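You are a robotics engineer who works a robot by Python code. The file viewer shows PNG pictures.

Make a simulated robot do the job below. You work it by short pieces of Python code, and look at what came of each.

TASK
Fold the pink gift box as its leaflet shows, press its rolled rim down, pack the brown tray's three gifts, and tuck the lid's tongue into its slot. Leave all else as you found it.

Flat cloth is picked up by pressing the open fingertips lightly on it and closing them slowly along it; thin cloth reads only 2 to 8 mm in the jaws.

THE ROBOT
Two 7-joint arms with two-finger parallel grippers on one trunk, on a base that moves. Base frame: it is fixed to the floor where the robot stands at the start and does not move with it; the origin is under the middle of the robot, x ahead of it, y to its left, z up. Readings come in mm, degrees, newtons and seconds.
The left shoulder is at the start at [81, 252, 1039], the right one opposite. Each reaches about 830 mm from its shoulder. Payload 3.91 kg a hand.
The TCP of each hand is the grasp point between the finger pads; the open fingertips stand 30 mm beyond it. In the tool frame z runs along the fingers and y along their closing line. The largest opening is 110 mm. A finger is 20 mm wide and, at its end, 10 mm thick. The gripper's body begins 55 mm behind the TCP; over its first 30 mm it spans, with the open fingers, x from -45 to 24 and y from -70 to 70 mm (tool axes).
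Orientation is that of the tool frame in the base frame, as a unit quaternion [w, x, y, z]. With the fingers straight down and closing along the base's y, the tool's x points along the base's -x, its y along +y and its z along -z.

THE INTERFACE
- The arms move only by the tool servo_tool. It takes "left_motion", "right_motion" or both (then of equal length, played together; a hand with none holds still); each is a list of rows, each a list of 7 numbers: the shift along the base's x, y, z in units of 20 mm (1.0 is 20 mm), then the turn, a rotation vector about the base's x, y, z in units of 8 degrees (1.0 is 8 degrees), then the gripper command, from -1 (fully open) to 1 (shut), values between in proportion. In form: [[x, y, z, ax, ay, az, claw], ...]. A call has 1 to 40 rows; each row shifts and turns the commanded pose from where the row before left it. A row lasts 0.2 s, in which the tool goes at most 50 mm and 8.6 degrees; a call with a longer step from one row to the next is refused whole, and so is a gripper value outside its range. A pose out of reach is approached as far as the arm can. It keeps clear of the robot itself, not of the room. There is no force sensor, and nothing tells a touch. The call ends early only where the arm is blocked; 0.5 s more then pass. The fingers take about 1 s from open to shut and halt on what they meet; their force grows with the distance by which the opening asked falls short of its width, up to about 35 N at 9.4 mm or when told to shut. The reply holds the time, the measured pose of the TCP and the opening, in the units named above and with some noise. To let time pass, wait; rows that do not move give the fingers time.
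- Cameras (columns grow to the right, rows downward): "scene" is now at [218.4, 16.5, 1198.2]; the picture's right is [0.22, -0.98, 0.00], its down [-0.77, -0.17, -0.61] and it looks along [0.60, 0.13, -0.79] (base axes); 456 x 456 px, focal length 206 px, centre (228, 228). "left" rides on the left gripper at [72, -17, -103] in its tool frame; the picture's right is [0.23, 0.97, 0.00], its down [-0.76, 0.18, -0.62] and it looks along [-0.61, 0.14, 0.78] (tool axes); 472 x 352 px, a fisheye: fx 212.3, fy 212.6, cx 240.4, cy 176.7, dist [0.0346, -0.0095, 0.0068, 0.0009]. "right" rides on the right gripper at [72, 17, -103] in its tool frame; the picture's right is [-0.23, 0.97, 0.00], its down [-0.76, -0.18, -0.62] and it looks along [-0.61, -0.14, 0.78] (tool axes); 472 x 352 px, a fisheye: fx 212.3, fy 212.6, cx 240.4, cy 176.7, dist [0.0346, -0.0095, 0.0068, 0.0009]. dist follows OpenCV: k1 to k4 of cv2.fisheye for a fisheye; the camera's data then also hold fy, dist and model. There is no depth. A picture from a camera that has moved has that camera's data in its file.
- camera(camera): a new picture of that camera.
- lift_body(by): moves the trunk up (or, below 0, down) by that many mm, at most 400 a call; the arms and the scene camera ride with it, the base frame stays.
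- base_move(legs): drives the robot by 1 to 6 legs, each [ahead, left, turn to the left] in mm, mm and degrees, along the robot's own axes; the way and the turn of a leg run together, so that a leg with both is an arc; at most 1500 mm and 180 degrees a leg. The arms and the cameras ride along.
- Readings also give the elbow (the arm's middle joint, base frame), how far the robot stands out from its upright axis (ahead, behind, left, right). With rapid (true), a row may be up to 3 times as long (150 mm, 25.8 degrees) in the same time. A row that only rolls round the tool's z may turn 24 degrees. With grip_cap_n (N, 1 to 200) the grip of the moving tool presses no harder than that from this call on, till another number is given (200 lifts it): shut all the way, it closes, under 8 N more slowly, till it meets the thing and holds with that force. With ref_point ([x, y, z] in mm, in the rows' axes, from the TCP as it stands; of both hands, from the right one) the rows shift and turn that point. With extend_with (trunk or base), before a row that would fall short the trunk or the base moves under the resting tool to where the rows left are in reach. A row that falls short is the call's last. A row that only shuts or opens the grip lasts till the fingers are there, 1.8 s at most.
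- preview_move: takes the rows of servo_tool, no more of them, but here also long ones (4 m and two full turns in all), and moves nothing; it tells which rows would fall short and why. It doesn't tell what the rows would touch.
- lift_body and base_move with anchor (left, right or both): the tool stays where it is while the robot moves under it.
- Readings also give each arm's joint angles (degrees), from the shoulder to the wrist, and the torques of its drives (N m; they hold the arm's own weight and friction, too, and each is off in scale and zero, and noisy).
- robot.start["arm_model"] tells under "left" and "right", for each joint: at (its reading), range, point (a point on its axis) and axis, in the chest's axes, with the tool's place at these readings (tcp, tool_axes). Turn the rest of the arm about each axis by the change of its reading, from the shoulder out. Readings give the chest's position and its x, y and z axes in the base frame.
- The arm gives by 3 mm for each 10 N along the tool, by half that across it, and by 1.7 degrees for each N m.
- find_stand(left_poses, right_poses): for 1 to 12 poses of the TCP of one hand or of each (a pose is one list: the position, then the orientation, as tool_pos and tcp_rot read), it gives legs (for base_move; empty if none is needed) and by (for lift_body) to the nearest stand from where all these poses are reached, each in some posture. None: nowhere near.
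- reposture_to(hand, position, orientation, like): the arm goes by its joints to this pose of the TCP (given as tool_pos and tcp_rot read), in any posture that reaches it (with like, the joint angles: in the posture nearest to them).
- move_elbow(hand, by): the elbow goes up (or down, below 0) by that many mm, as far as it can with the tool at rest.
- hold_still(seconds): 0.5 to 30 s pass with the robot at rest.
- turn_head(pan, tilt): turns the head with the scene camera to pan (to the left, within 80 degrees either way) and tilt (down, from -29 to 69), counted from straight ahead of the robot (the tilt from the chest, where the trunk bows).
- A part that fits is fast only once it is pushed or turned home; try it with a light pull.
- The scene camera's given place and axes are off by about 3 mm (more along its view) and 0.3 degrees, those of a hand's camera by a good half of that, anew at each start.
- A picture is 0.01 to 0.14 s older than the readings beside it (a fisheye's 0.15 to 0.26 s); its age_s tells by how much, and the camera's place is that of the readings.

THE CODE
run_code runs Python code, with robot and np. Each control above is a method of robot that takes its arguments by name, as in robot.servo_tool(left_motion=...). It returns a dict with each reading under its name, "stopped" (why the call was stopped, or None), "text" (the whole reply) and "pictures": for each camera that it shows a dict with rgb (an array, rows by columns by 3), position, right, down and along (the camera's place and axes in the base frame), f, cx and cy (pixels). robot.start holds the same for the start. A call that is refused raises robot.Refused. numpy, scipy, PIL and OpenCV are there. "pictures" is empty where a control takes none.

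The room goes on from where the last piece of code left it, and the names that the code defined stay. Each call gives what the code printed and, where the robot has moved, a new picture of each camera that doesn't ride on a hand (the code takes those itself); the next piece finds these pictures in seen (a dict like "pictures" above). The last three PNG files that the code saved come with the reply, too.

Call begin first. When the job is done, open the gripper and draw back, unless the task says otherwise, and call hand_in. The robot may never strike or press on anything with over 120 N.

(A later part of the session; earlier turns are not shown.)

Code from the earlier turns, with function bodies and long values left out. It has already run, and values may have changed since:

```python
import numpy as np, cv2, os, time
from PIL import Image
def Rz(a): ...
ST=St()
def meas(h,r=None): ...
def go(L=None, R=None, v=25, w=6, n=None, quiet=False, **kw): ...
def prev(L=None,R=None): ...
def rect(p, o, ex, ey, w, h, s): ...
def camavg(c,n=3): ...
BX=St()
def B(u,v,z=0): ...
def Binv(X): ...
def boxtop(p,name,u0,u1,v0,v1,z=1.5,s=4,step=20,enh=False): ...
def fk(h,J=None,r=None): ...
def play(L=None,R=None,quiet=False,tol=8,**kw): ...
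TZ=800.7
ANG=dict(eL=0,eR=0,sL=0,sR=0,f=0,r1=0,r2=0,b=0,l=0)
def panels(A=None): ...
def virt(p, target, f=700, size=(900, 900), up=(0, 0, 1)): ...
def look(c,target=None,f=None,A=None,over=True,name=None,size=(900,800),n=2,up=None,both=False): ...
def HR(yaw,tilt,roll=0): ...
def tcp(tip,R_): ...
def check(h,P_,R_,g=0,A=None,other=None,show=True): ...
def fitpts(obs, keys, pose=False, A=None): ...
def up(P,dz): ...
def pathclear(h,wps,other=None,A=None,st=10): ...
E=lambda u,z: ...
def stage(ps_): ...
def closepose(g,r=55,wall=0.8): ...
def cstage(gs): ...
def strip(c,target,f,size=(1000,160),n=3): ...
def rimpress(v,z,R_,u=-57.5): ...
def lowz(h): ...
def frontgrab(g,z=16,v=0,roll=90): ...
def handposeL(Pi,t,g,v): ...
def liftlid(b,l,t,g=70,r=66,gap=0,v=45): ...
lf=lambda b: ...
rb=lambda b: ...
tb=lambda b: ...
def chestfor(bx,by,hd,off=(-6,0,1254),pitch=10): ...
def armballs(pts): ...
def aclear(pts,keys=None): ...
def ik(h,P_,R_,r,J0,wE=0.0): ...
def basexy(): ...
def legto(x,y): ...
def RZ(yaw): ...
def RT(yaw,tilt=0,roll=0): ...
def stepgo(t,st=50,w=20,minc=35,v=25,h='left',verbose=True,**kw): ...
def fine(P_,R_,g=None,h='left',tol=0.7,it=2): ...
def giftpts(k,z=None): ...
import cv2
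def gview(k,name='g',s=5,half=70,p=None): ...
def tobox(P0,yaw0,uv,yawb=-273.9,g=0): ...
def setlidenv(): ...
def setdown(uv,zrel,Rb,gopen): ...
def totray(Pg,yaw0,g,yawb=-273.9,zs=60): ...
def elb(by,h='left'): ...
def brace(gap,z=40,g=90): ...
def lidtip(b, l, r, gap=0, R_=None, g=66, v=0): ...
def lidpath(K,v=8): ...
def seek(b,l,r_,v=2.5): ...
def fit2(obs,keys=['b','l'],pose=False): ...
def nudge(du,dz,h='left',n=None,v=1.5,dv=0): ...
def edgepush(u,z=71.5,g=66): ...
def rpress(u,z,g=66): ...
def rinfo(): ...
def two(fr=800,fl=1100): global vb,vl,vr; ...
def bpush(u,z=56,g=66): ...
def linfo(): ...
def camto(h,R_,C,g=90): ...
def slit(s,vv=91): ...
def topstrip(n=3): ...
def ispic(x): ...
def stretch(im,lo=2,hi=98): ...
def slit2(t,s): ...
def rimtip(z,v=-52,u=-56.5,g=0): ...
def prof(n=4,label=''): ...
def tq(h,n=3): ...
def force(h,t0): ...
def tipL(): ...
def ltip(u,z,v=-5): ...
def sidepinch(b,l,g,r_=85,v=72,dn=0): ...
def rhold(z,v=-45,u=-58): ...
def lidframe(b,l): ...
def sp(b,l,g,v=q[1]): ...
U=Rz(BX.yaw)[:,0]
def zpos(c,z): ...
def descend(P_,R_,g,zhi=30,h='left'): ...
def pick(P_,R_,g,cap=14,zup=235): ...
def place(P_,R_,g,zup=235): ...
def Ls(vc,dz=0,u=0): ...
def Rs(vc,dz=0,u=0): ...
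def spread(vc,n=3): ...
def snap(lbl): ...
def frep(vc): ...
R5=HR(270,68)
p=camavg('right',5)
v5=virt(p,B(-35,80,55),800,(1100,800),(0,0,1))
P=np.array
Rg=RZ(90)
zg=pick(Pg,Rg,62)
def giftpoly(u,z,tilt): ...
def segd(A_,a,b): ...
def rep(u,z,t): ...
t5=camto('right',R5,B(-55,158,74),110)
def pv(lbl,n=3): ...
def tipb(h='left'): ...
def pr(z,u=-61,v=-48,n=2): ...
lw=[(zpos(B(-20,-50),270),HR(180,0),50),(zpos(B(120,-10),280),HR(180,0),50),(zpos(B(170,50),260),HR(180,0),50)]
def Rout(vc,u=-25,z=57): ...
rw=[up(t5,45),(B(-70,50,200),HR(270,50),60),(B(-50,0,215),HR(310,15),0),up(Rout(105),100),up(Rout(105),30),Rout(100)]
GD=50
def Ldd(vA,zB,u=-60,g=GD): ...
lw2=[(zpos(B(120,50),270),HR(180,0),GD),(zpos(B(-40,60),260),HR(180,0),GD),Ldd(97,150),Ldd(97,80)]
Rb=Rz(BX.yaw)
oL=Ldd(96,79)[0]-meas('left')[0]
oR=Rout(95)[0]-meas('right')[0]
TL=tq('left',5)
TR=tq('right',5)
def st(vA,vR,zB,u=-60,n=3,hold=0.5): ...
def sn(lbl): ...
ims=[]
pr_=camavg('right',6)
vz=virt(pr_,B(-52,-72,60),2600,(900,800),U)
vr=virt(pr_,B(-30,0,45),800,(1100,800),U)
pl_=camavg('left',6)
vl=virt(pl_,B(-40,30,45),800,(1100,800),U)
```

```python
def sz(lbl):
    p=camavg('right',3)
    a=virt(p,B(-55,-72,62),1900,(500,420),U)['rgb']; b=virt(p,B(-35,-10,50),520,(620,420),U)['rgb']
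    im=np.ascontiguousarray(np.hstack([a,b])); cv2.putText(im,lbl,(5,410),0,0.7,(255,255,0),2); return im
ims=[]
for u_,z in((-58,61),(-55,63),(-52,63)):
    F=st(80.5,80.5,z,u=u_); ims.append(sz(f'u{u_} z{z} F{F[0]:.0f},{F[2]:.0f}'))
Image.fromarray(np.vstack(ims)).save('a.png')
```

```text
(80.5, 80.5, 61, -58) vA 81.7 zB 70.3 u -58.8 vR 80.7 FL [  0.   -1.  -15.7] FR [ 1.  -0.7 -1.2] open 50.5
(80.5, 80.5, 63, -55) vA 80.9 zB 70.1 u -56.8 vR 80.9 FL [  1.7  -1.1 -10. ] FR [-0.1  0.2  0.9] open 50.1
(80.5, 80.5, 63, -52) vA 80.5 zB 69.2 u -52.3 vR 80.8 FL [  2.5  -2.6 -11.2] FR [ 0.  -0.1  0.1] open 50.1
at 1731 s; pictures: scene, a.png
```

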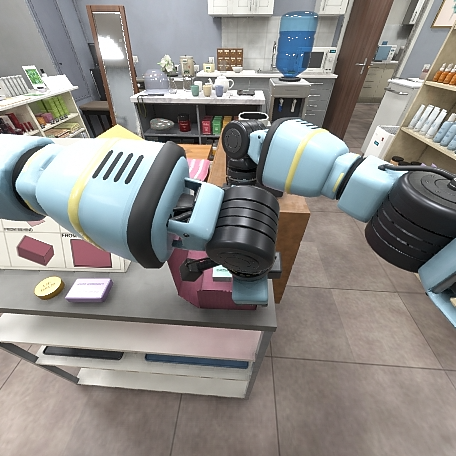

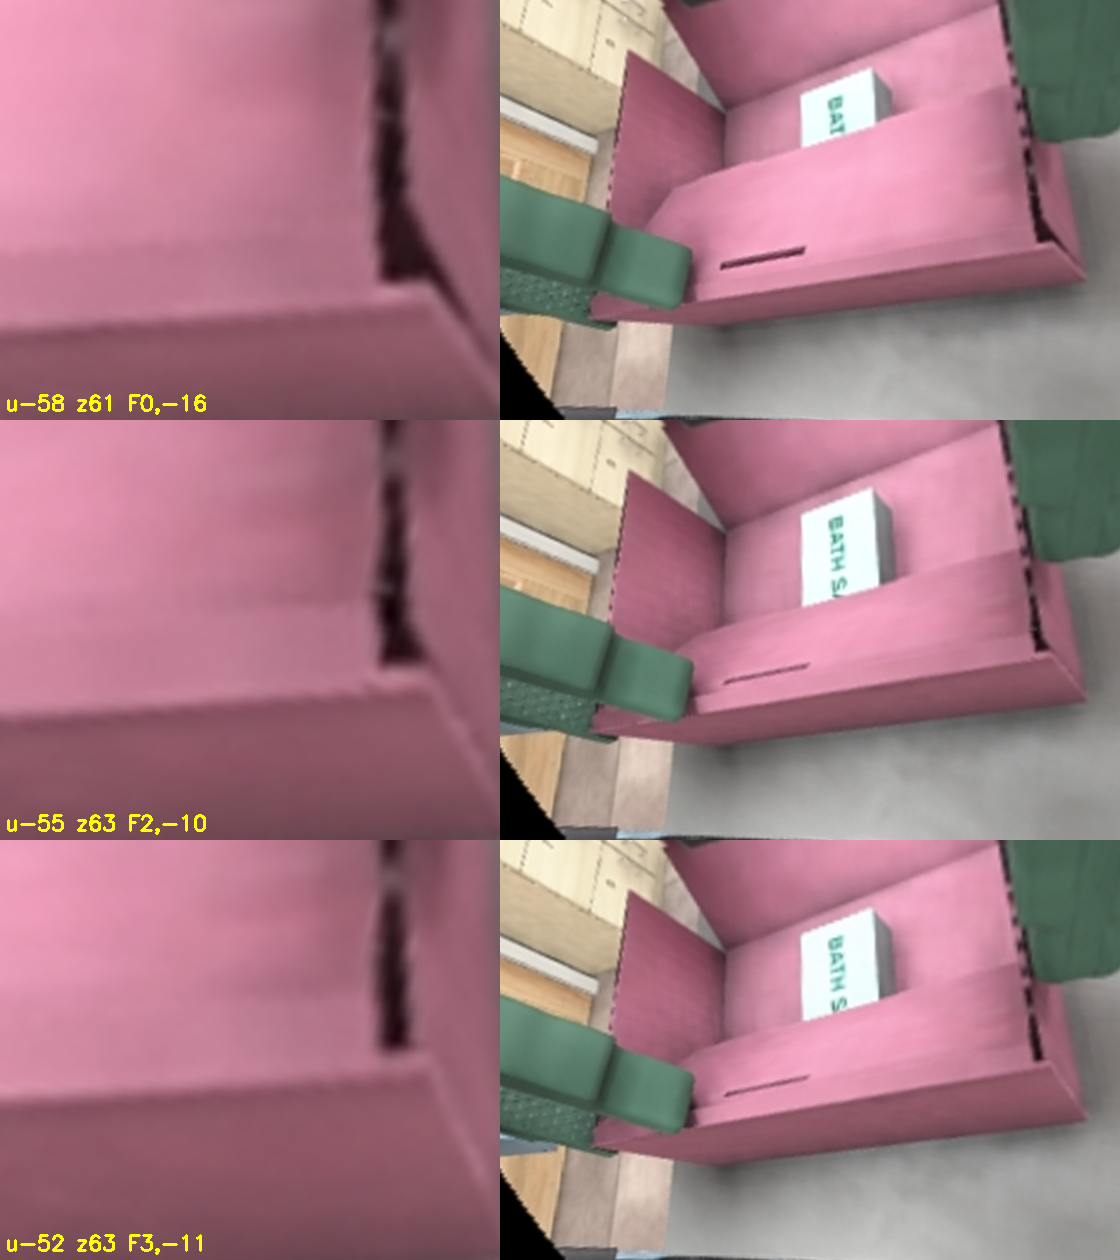

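```python
ims=[]
for u_,z in((-51.5,59),(-51,55),(-50.5,51)):
    F=st(80,80.5,z,u=u_); ims.append(sz(f'u{u_} z{z} F{F[0]:.0f},{F[2]:.0f}'))
    if F[2]<-29: break
Image.fromarray(np.vstack(ims)).save('a.png')
pl_=camavg('left',5); vl=virt(pl_,B(-40,30,45),800,(1100,800),U); Image.fromarray(vl['rgb']).save('c.png')
```

```text
(80, 80.5, 59, -51.5) vA 80.6 zB 68.8 u -52.2 vR 80.5 FL [  2.5  -2.7 -17. ] FR [ 0.3 -0.1 -0.4] open 50.3
(80, 80.5, 55, -51) vA 82.2 zB 67.2 u -52.2 vR 80.5 FL [  1.6  -2.4 -20.7] FR [ 0.   0.3 -0.3] open 50.4
(80, 80.5, 51, -50.5) vA 81.2 zB 66.4 u -53.2 vR 80.3 FL [  2.1  -3.6 -26.8] FR [-0.3  1.1  0.2] open 50.8
at 1735 s; pictures: scene, a.png, c.png
```

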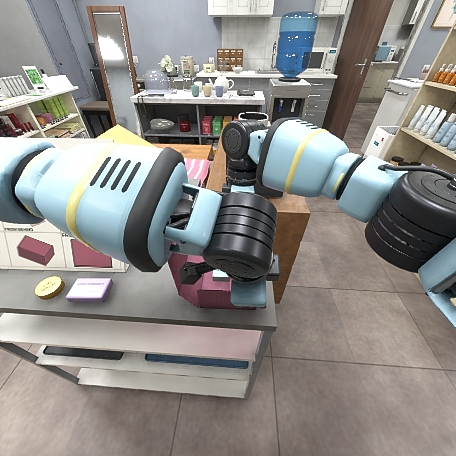

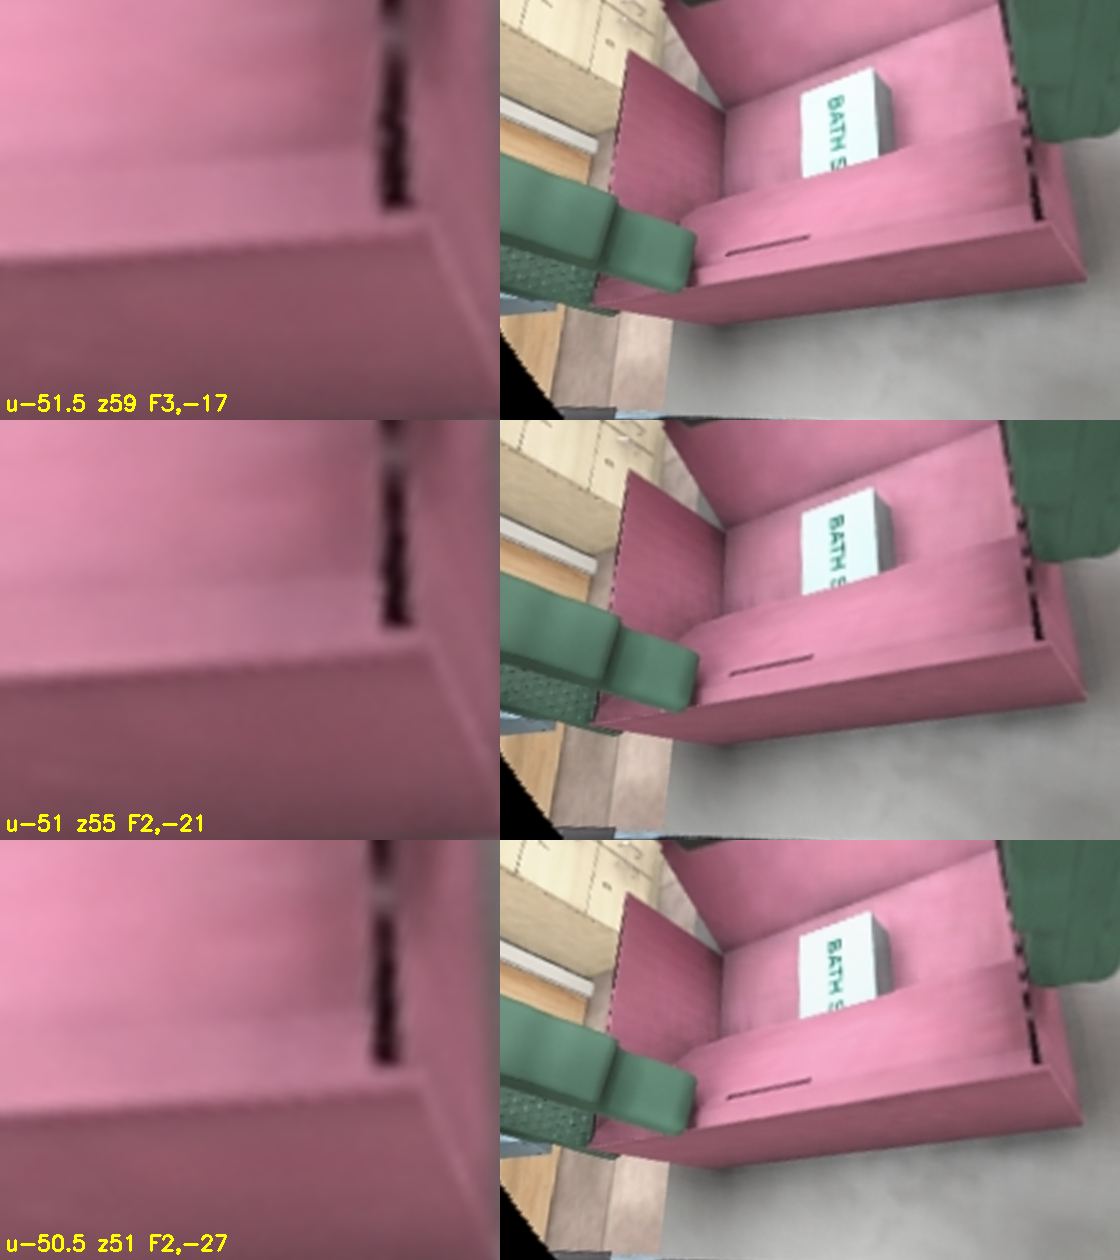

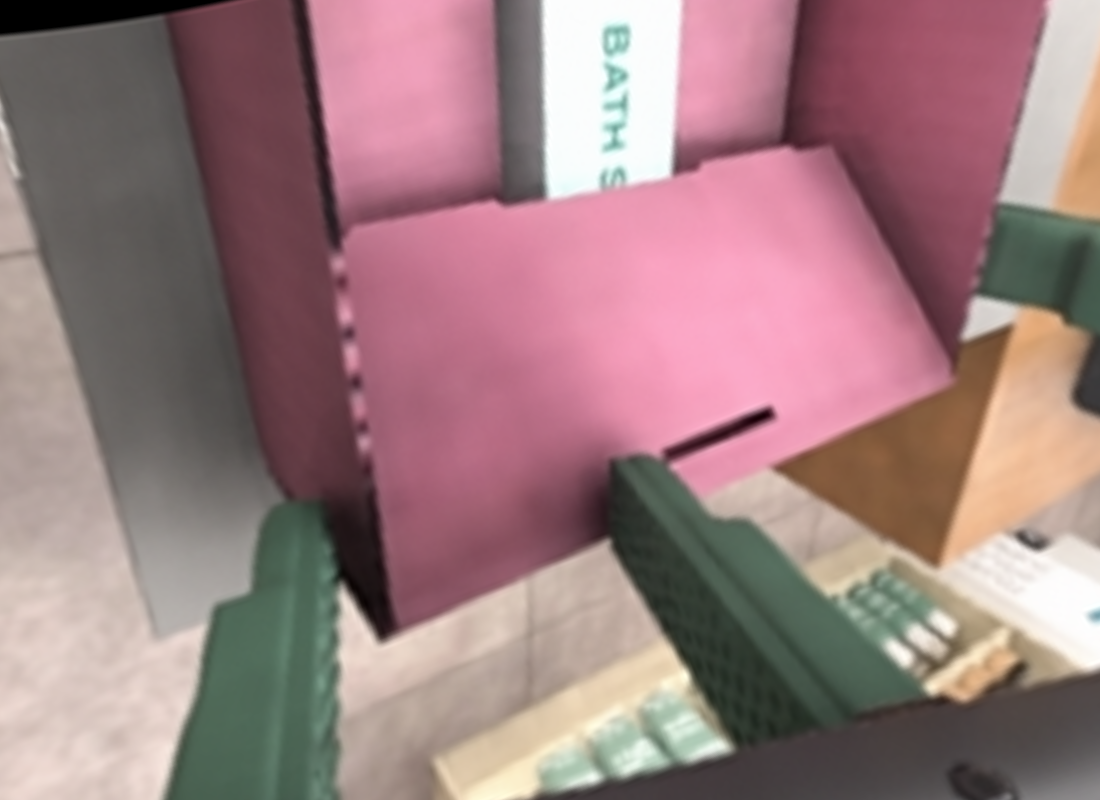

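```python
ims=[]
F=st(80,80.5,49,u=-50,hold=15); ims.append(sz(f'15s F{F[0]:.0f},{F[2]:.0f}'))
F=st(80,80.5,49,u=-50,hold=25,n=1); ims.append(sz(f'40s F{F[0]:.0f},{F[2]:.0f}'))
Image.fromarray(np.vstack(ims)).save('a.png')
pl_=camavg('left',5); vl=virt(pl_,B(-40,30,45),800,(1100,800),U); Image.fromarray(vl['rgb']).save('c.png')
```

```text
(80, 80.5, 49, -50) vA 81.3 zB 66.1 u -53.1 vR 80.2 FL [  2.5  -3.1 -30.4] FR [-0.1  1.8  1.2] open 50.4
(80, 80.5, 49, -50) vA 81.7 zB 66.4 u -50.9 vR 80.4 FL [  2.2  -0.9 -29. ] FR [-0.6  2.2  0.8] open 50.6
at 1776 s; pictures: scene, a.png, c.png
```

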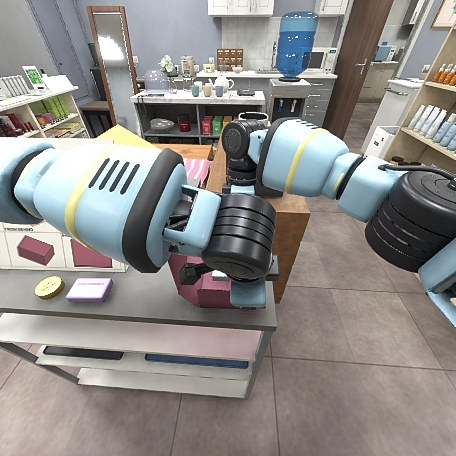

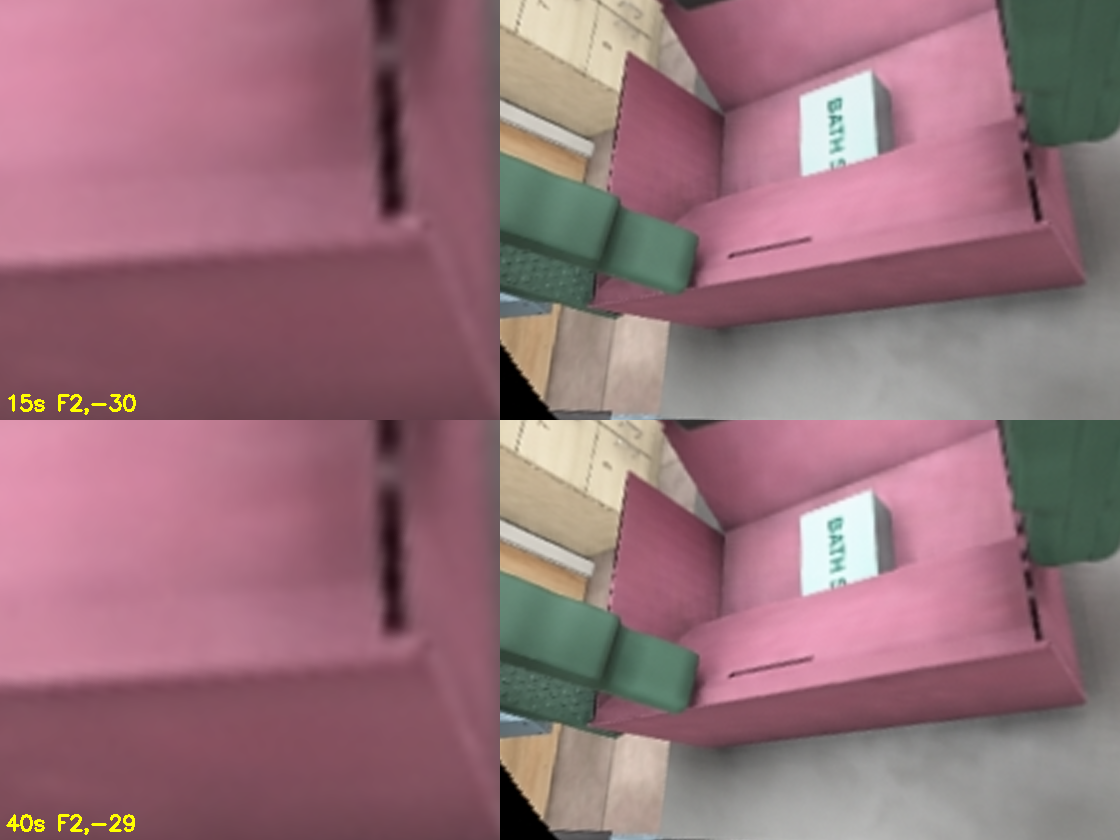

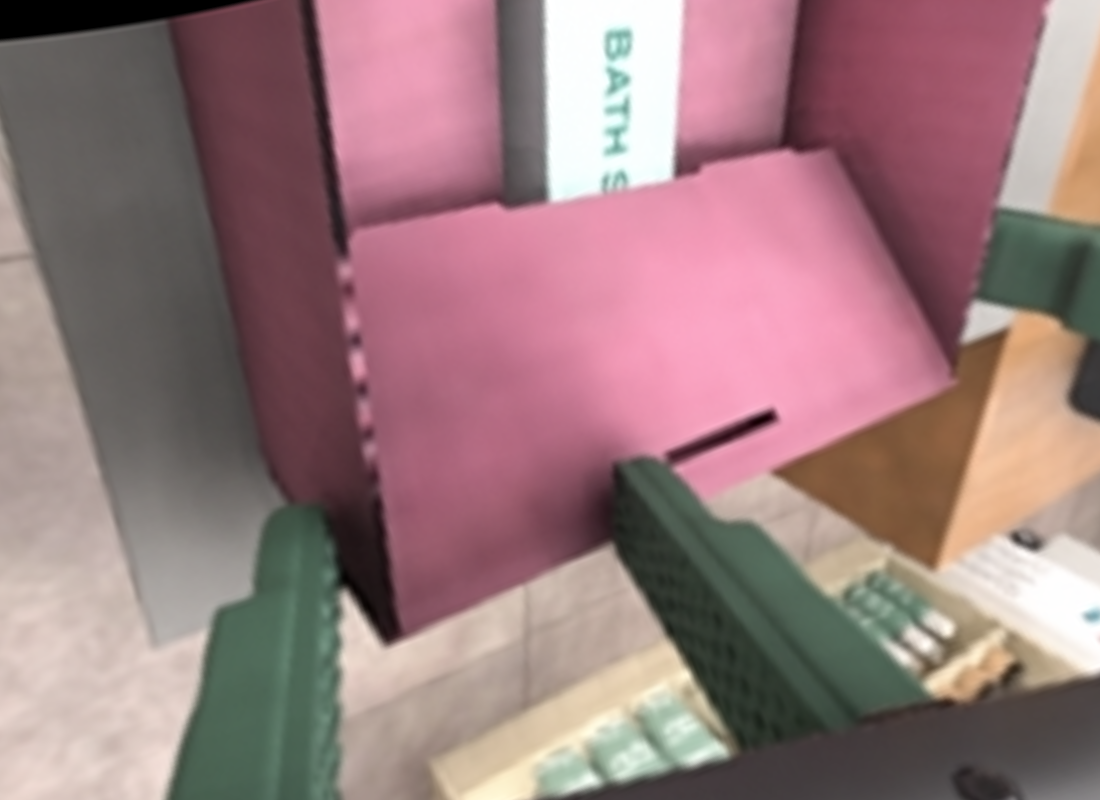

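```python
ims=[]
st(80.3,80.5,62,u=-52,n=4); st(80.5,80.5,78,u=-53,n=4); ims.append(sz('press off'))
st(95,95,79,u=-53,n=4,hold=2); ims.append(sz('sides off'))
Image.fromarray(np.vstack(ims)).save('a.png')
vr=look('right',B(-30,0,45),f=800,over=False,name='b',n=4,up=U,size=(1100,800))
vl=look('left',B(-40,30,45),f=800,over=False,name='c',n=4,up=U,size=(1100,800))
```

```text
(80.3, 80.5, 62, -52) vA 80.7 zB 66.8 u -51.2 vR 81.1 FL [ 0.5  1.7 -8.3] FR [-0.6  0.9 -0.4] open 50.6
(80.5, 80.5, 78, -53) vA 80.4 zB 79.6 u -52.1 vR 80.6 FL [ 0.3 -0.7  0.3] FR [-0.2  0.6  0.3] open 49.9
(95, 95, 79, -53) vA 94.8 zB 79.1 u -51.7 vR 95.3 FL [-0.1 -0.2  1.3] FR [-0.6  0.4  0.6] open 49.9
at 1783 s; pictures: scene, a.png, b.png, c.png
```

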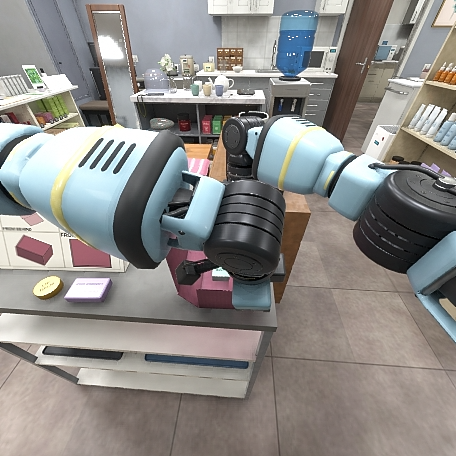

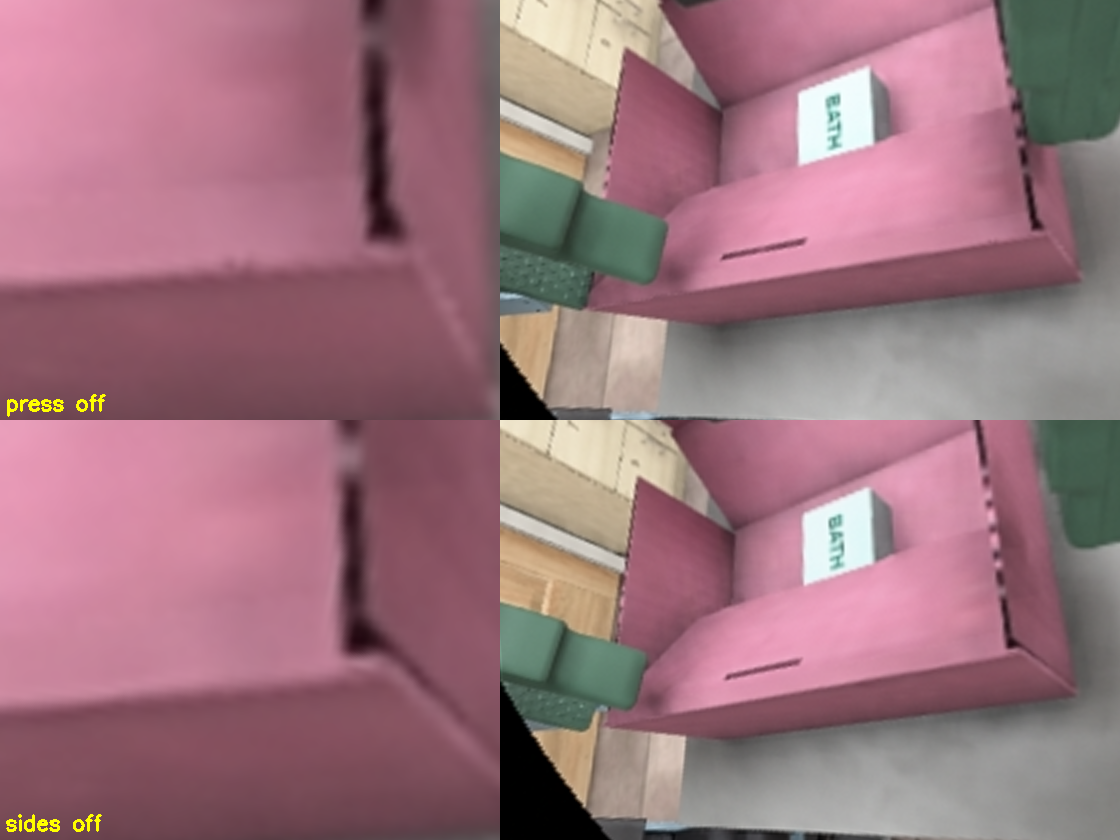

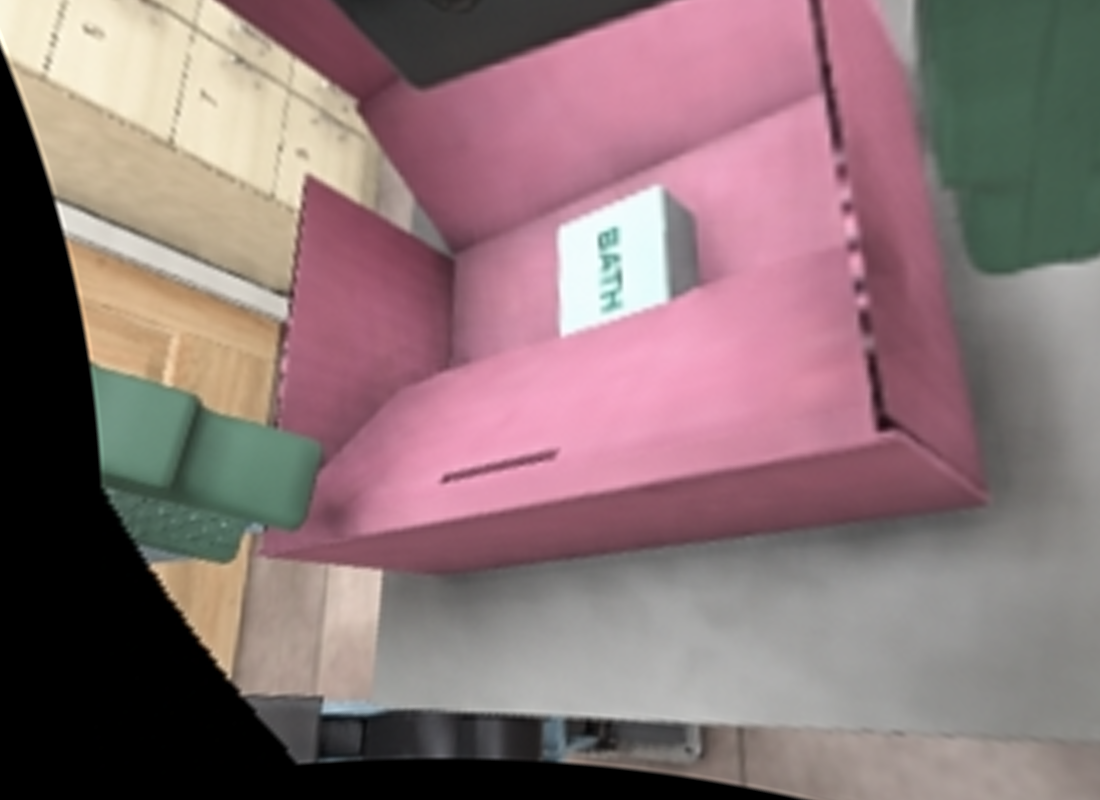

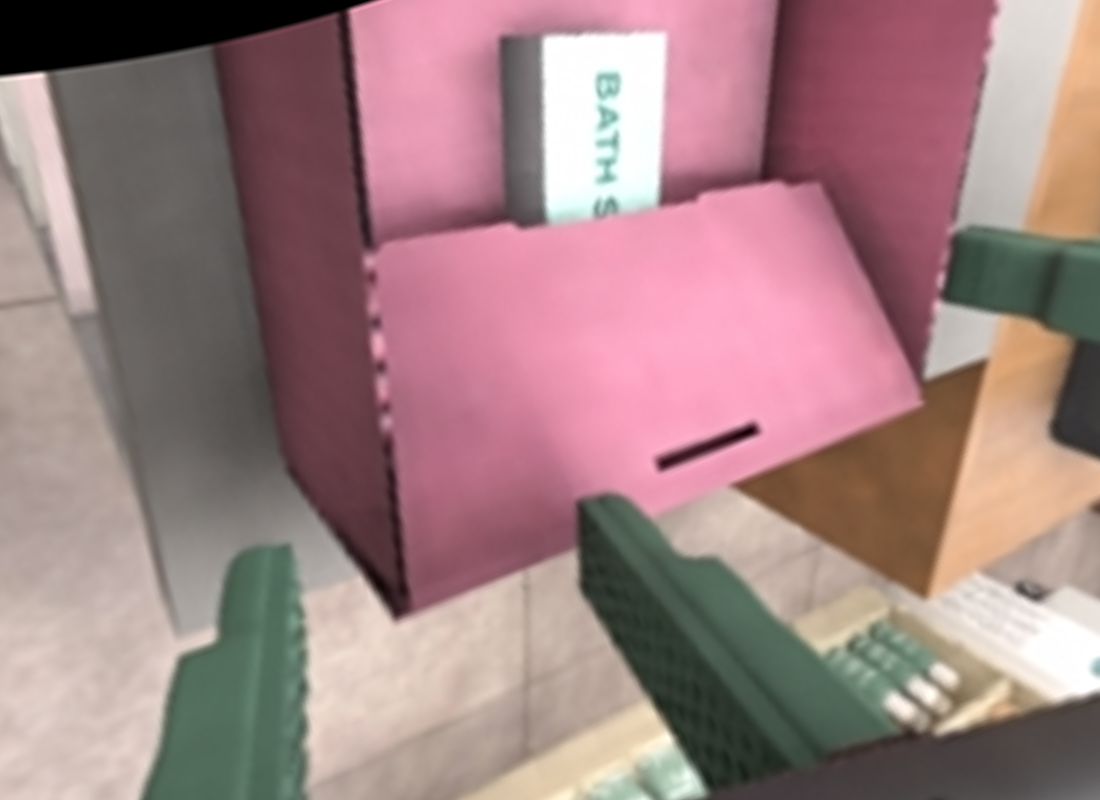

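```python
ANG.update(sL=89,sR=89,r1=80,r2=50)
obs=[(vr,P((397,392.)),'r2',1),(vr,P((453,252.)),'b',0),(vr,P((443,484.)),'slot',0),(vr,P((555,457.)),'slot',3),(vr,P((987,500.)),'f',3),(vr,P((893,432.)),'f',2),(vr,P((308,177.)),'sL',2),(vr,P((436,574.)),'f',0),
     (vl,P((381,248.)),'r2',1),(vl,P((820,183.)),'r2',2),(vl,P((659,472.)),'slot',0),(vl,P((760,433.)),'slot',3),(vl,P((288,470.)),'f',0),(vl,P((921,403.)),'f',2)]
fitpts(obs,['r1','r2','f','sL'],pose=True); print(np.round(panels()['r2'],1), 'phi',180-ANG['r1']-ANG['r2']+90-ANG['f'])
go(L=Ldd(97,150,u=-55),R=up(Rout(105),100),v=15,quiet=True)
for w in lw2[1::-1]+[lw[2]]: stepgo(w,st=80,verbose=False)
t5=camto('right',R5,B(-55,158,74),110)
for w in [rw[2],rw[1],up(t5,45)]: stepgo(w,h='right',st=70,w=25,verbose=False)
go(R=t5,v=10,quiet=True); robot.hold_still(seconds=0.7)
p=camavg('right',5); print(Binv(p['position']))
v5=virt(p,B(-35,80,55),800,(1100,800),(0,0,1)); Image.fromarray(v5['rgb']).save('a.png')
Image.fromarray(prof(5,'free')).resize((960,660)).save('b.png')
```

```text
{'r1': 65.2, 'r2': 61.7, 'f': 89.2, 'sL': 90.2} [490.1  92.4  87.3] res mm [  0.1  -3.9   0.7   1.   -0.9   0.1  -0.1   0.9   2.4   1.8   4.3   1.2  -0.9  -1.5   1.8  -0.2 -14.9   1.6   2.8  -1.    3.    0.1   2.2   0.7   0.2  -2.5
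   0.3  -0.5]
[[-57.3  78.5  70.4]
 [ -3.2  75.5  30.9]
 [ -3.2 -75.5  30.9]
 [-57.3 -78.5  70.4]] phi 53.88695913091041
BAD None
left pos [407.5  44.9 971.5] err [ 2.1 -0.7  0.3] roterr [0.1 0.3 0. ] open 49.9 J [146.  12. -92. 110.  93. -79.   6.]
right pos [605.4  62.1 977.6] err [-4.4  0.4 -9.4] roterr [ 0.  -0.4 -0.5] open 0.0 J [ 135.  -12.  -86.   17.   98. -111.  -55.]
clock 1784.6 stopped None
Traceback (most recent call last):
  File "code219", line 5, in <module>
    go(L=Ldd(97,150,u=-55),R=up(Rout(105),100),v=15,quiet=True)
    ~~^^^^^^^^^^^^^^^^^^^^^^^^^^^^^^^^^^^^^^^^^^^^^^^^^^^^^^^^^
  File "code3", line 65, in go
    return play(WL if Ls else None,WR if Rs else None,quiet=quiet,**kw)
  File "code16", line 25, in play
    raise Short()
Short
at 1785 s; pictures: scene
```

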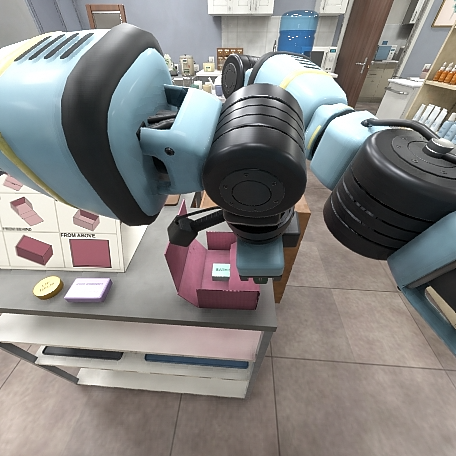

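```python
fitpts([o for i,o in enumerate(obs) if i!=8],['r1','r2','f','sL'],pose=True); print(np.round(panels()['r2'],1), 'phi',180-ANG['r1']-ANG['r2']+90-ANG['f'])
for w in lw2[1::-1]+[lw[2]]: stepgo(w,st=80,verbose=False)
t5=camto('right',R5,B(-55,158,74),110)
for w in [rw[2],rw[1],up(t5,45)]: stepgo(w,h='right',st=70,w=25,verbose=False)
go(R=t5,v=10,quiet=True); robot.hold_still(seconds=0.7)
p=camavg('right',5); print(Binv(p['position']))
v5=virt(p,B(-35,80,55),800,(1100,800),(0,0,1)); Image.fromarray(v5['rgb']).save('a.png')
Image.fromarray(prof(5,'free')).resize((960,660)).save('b.png')
```

```text
{'r1': 80.2, 'r2': 49.0, 'f': 89.0, 'sL': 92.8} [488.1  92.7  87.9] res mm [ 1.  -1.  -0.8  2.1 -0.9  0.5 -0.6  1.   0.   0.5  1.2  0.1 -0.6 -1.1  0.9  0.5 -1.  -0.9  0.5 -0.3 -0.   0.1 -1.2 -1.4 -0.4 -1. ]
[[-57.1  78.5  69.1]
 [ -4.5  75.5  27.7]
 [ -4.5 -75.5  27.7]
 [-57.1 -78.5  69.1]] phi 51.783797430437815
[-50.2 156.3  74.2]
at 1800 s; pictures: scene, a.png, b.png
```

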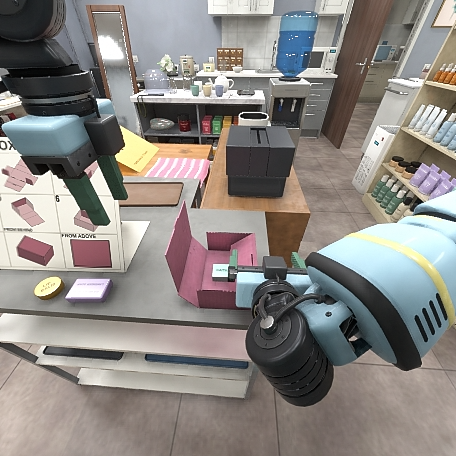

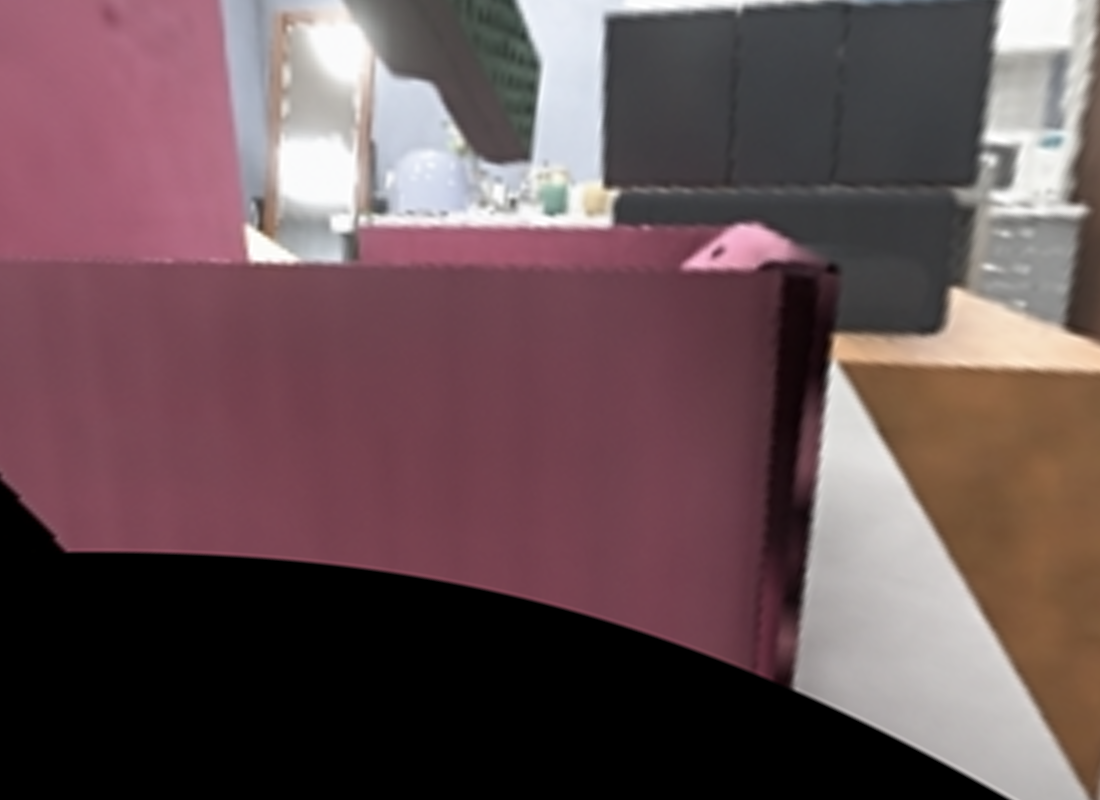

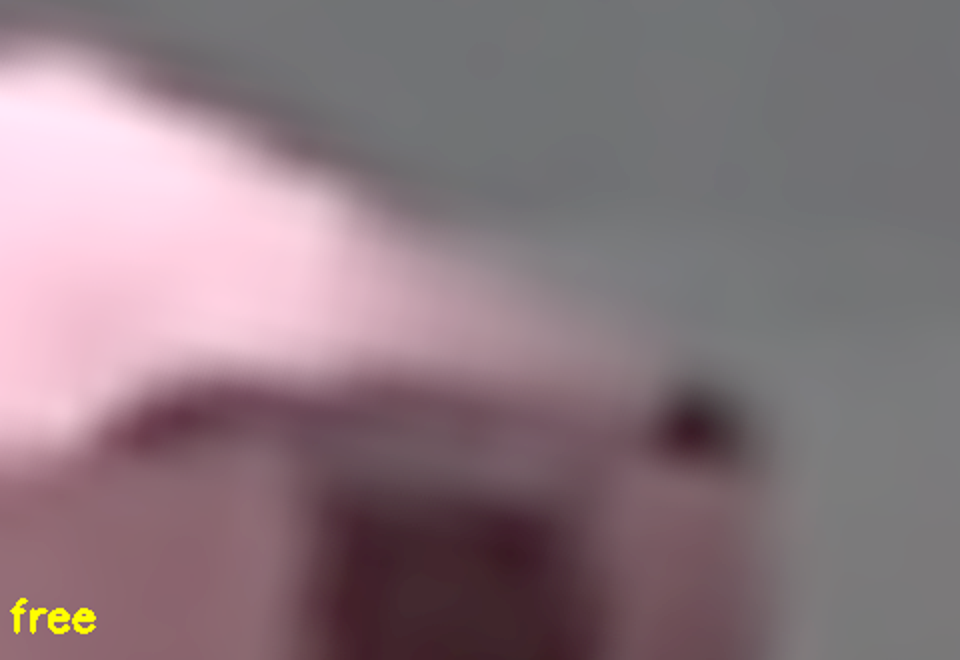

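```python
ANG.update(sL=90,sR=90,f=88.5,r1=84,r2=46)
go(R=up(t5,50),v=15,quiet=True)
for q in([500,-10,975],[505,-100,985]): stepgo((P(q,float),R5,110),h='right',st=60,verbose=False)
stepgo((zpos(B(60,20),260),HR(180,0),55),st=80,verbose=False)
for y_ in(240,300,360): stepgo((zpos(B(21,0),250),HR(y_,0),55),st=80,w=30,verbose=False)
print(np.round(ST.last['left_joint angles']))
go(L=(B(21,0,120),HR(0,0),55),v=20,quiet=True); robot.hold_still(seconds=0.6)
pl_=camavg('left',4); boxtop(pl_,'a',-70,70,-90,90,z=19.1,s=5,step=10)
PN=panels(); fl=PN['r2'][:2][:,[0,2]]; fl[1]+= (fl[1]-fl[0])/67*1.7; print(fl)
KO=[(20,38.5,0),(26,45,7),(33,52,14),(40,59,21),(45,64,25),(47,72,25),(47,85,25),(44,110,25),(40,150,25)]
for k in KO: rep(*k)
```

```text
[ 158.   11. -104.   80.  124.  -91.  153.]
[[-57.7  68.8]
 [ -3.9  26.1]]
(20, 38.5, 0) flap 4.1 back 21.8 lid 66.2 floor 2.2 [-34.   4.]
(26, 45, 7) flap 1.3 back 15.8 lid 55.2 floor 2.4 [-23.   4.]
(33, 52, 14) flap 0.2 back 12.2 lid 43.5 floor 3.7 [-11.   5.]
(40, 59, 21) flap 1.7 back 9.1 lid 32.2 floor 5.7 [2. 7.]
(45, 64, 25) flap 6.5 back 7.3 lid 23.8 floor 8.1 [11. 10.]
(47, 72, 25) flap 10.8 back 10.1 lid 18.7 floor 16.1 [13. 18.]
(47, 85, 25) flap 16.3 back 17.3 lid 17.3 floor 29.1 [13. 31.]
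(44, 110, 25) flap 30.9 back 36.3 lid 20.6 floor 54.1 [10. 56.]
(40, 150, 25) flap 59.7 back 73.8 lid 25.1 floor 94.1 [ 6. 96.]
at 1819 s; pictures: scene, a.png
```

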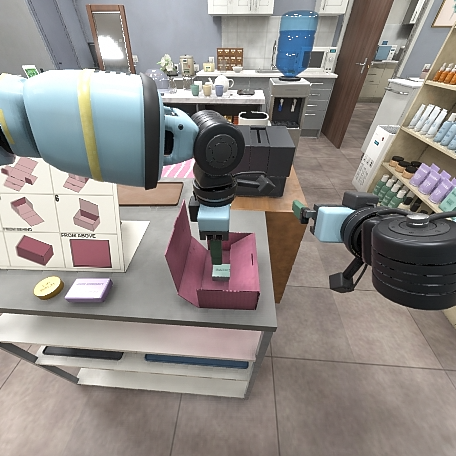

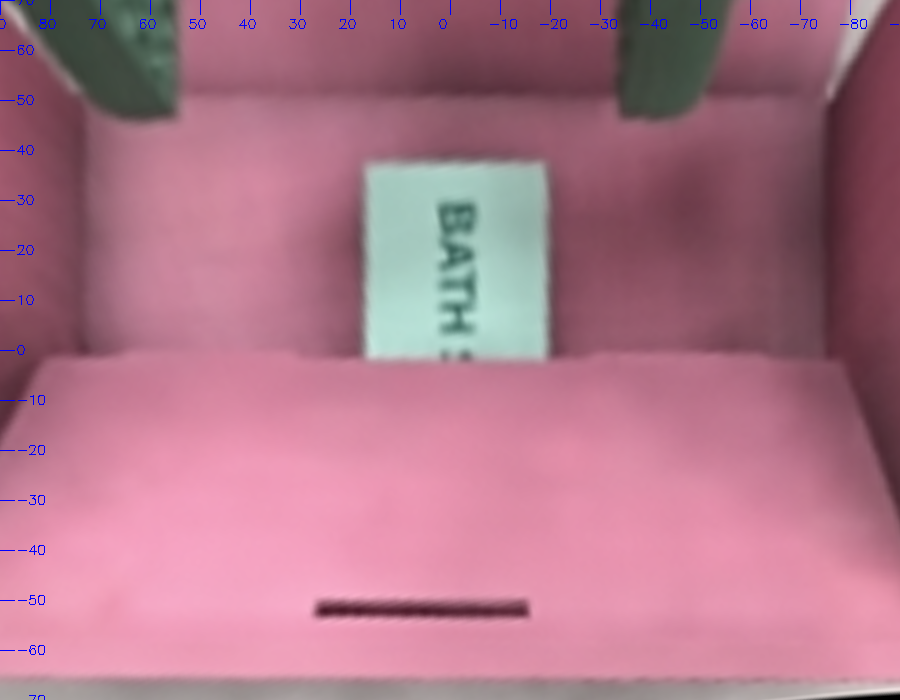

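```python
bk=PN['b'][:2][:,[0,2]]; ld=PN['l'][:2][:,[0,2]]
KO=[(22,38,0)]
for t_,ur in((0,(34,37)),(6,(30,50)),(12,(30,50)),(18,(30,55)),(24,(35,55))):
    best=max((min(segd(G,*fl),segd(G,*bk),G[:,1].min()-1.6+1.5),u,z) for u in np.arange(*ur,1.) for z in np.arange(38,66,1.) for G in [giftpoly(u,z,t_)] if G[2,1]<27)
    KO.append((best[1],best[2],t_))
KO+=[(47,75,25),(47,88,25),(44,110,25),(40,150,25)]
for k in KO: rep(*k)
Pg2=B(22,-1.3,zg+1.6); R0=HR(0,0)
check('left',Pg2,R0,52)
descend(Pg2,R0,52,zhi=45)
play(L=[(ST.cmd['left'][0],R0,0)]*2,grip_cap_n=14,quiet=True); print(meas('left')[2],Binv(meas('left')[0]))
off=ST.cmd['left'][0]-meas('left')[0]
go(L=[(B(k[0],-1.3,k[1])+off,HR(0,k[2]),0) for k in KO[:-2]],v=5,w=3)
a=look('scene',B(0,0,40),f=1500,over=True,name='a',n=2)
```

```text
(22, 38, 0) flap 4.5 back 19.7 lid 64.8 floor 1.7 [-32.   3.]
(np.float64(34.0), np.float64(39.0), 0) flap 3.5 back 8.3 lid 54.2 floor 2.7 [-20.   4.]
(np.float64(40.0), np.float64(44.0), 6) flap 3.3 back 3.9 lid 44.0 floor 2.2 [-10.   4.]
(np.float64(42.0), np.float64(49.0), 12) flap 3.6 back 3.5 lid 37.3 floor 2.2 [-4.  4.]
(np.float64(43.0), np.float64(54.0), 18) flap 4.4 back 4.3 lid 32.2 floor 2.7 [2. 4.]
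(np.float64(46.0), np.float64(64.0), 24) flap 6.8 back 6.6 lid 23.4 floor 8.7 [11. 10.]
(47, 75, 25) flap 12.0 back 11.7 lid 17.7 floor 19.1 [13. 21.]
(47, 88, 25) flap 17.5 back 19.0 lid 17.3 floor 32.1 [13. 34.]
(44, 110, 25) flap 30.9 back 36.3 lid 20.6 floor 54.1 [10. 56.]
(40, 150, 25) flap 59.7 back 73.8 lid 25.1 floor 94.1 [ 6. 96.]
tip:table 6.3 [('base', 4.5), ('r2', 16.4)] | fing:table 36.3 [('r2', 18.7)] | body:table 91.3 [('sR', 25.0), ('sL', 26.4)] | cam:table 133.3 [] | wrist:table 146.3 [('l', 29.3)]
at [0.8 0.9 0.5]
35.3 [23.4 -0.7 36. ]
left pos [491.4 138.6 890.1] err [-0.7 -0.9  1.1] roterr [-0.2  0.1  0.4] open 35.3 J [ 149.    0. -121.   83.  113.  -89.  159.]
clock 1828.5 stopped None
at 1829 s; pictures: scene, a.png
```

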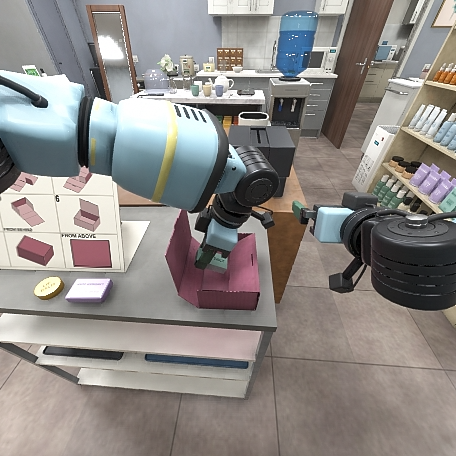

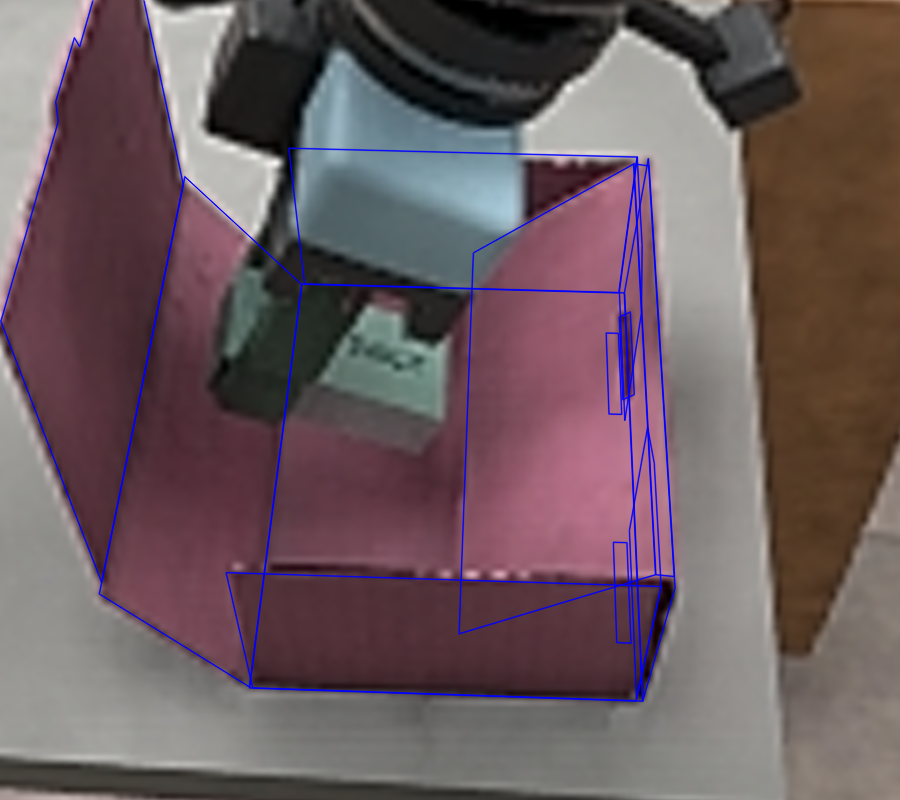

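```python
go(L=[(B(k[0],-1.3,k[1])+off,HR(0,k[2]),0) for k in KO[-2:]],v=15,quiet=True)
stepgo((B(30,0,215),HR(0,12),0),st=70,verbose=False)
stepgo((zpos(B(30,10),238),HR(0,0),0),st=70,verbose=False)
Pg=np.array([441.5,312.5,TZ+34.9])
check('left',Pg,Rg,55)
place(Pg,Rg,55)
robot.hold_still(seconds=0.5)
pl=camavg('left',4)
im=rect(pl,P([520,360,TZ+17.5]),P([0,-1.,0]),P([-1.,0,0]),140,150,5); Image.fromarray(im).save('c.png')
vs=look('scene',B(0,0,30),f=1500,over=True,name='a',n=3)
```

```text
tip:table 4.9 [] | fing:leaf 33.4 [] | body:leaf 33.8 [] | cam:leaf 115.7 [('l', 15.7)] | wrist:leaf 89.6 []
at [ 1.  -1.   0.2]
at 1843 s; pictures: scene, c.png, a.png
```

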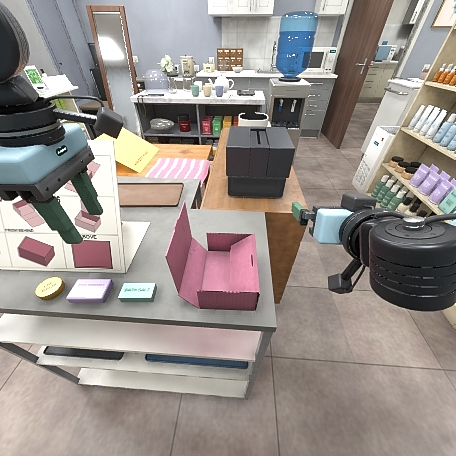

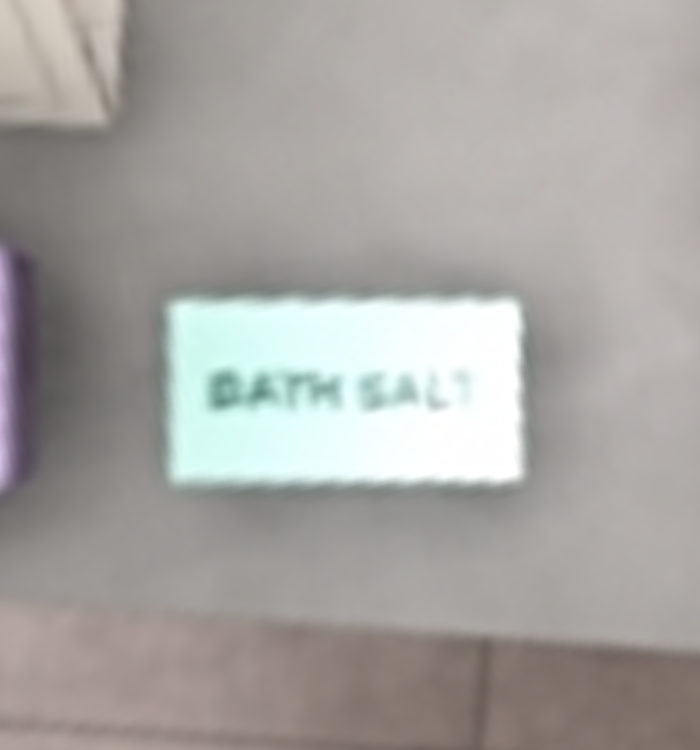

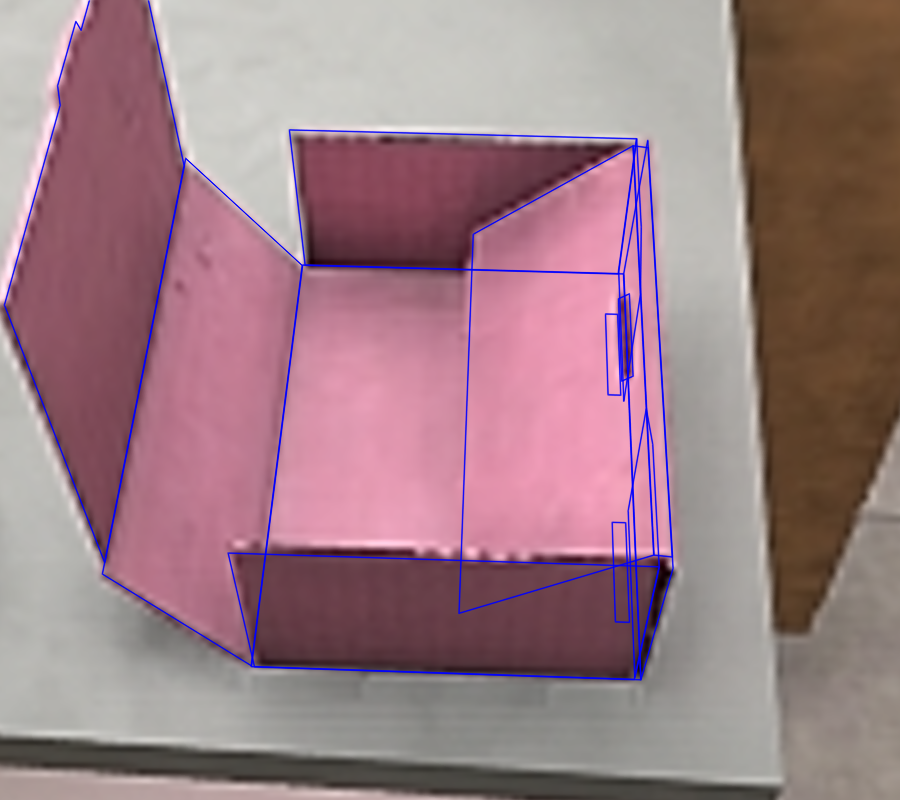

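```python
RF=HR(0,0,90)
def fpose(phi,r=52,dz=0,out=0):
    s,c=np.sin(np.radians(phi)),np.cos(np.radians(phi))
    ui=-55.9+r*s+0.8*c; z=68.2-r*c+0.8*s; uo=-61.8-out
    return (tcp(B((ui+uo)/2,0,z+dz),RF),RF,ui-uo)
f0=(tcp(B(-38,0,46),RF),RF,62)
rw3=[(P([505,-60,1000.]),HR(270,40),80),up(f0,80),f0]
HLp=tuple(ST.cmd['left'])
pathclear('right',rw3,HLp); prev(R=rw3+[fpose(30),fpose(0,dz=-3)])
for ph in(52,30,0): check('right',*fpose(ph),A=dict(f=90,r1=90,r2=90-ph))
for w in rw3[:2]: stepgo(w,h='right',st=70,w=25,verbose=False)
go(R=up(f0,30),v=12,quiet=True); go(R=f0,v=8); print(aclear(fk('right')[0]))
robot.hold_still(seconds=0.6)
vr=look('right',B(-40,0,35),f=650,over=True,name='a',n=4,size=(1000,800))
```

```text
path: box (5.3, 'tip', 'r1', 2) env (46.0, 'tip', 'table', 2) other 90.4
every row is in reach
tip:table 36.8 [('f', -0.1), ('r2', -0.1)] | fing:table 66.8 [('f', -0.1), ('r1', 0.7)] | body:table 121.8 [] | cam:table 163.8 [] | wrist:table 176.8 []
tip:table 23.6 [('r2', -0.1), ('f', -0.1)] | fing:table 53.6 [('f', -0.1), ('r1', -0.0)] | body:table 108.6 [] | cam:table 150.6 [] | wrist:table 163.6 []
tip:table 16.2 [('r2', -0.1), ('f', -0.1)] | fing:table 46.2 [('f', -0.1), ('r2', -0.1)] | body:table 101.2 [] | cam:table 143.2 [] | wrist:table 156.2 []
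right pos [487.2  54.  875.5] err [ 0.5 -0.8 -1.2] roterr [-0.1  0.  -0.2] open 62.2 J [ 136.   17. -100.   93.  101.  -83.   76.]
clock 1850.2 stopped None
(195, 'table')
at 1851 s; pictures: scene, a.png
```

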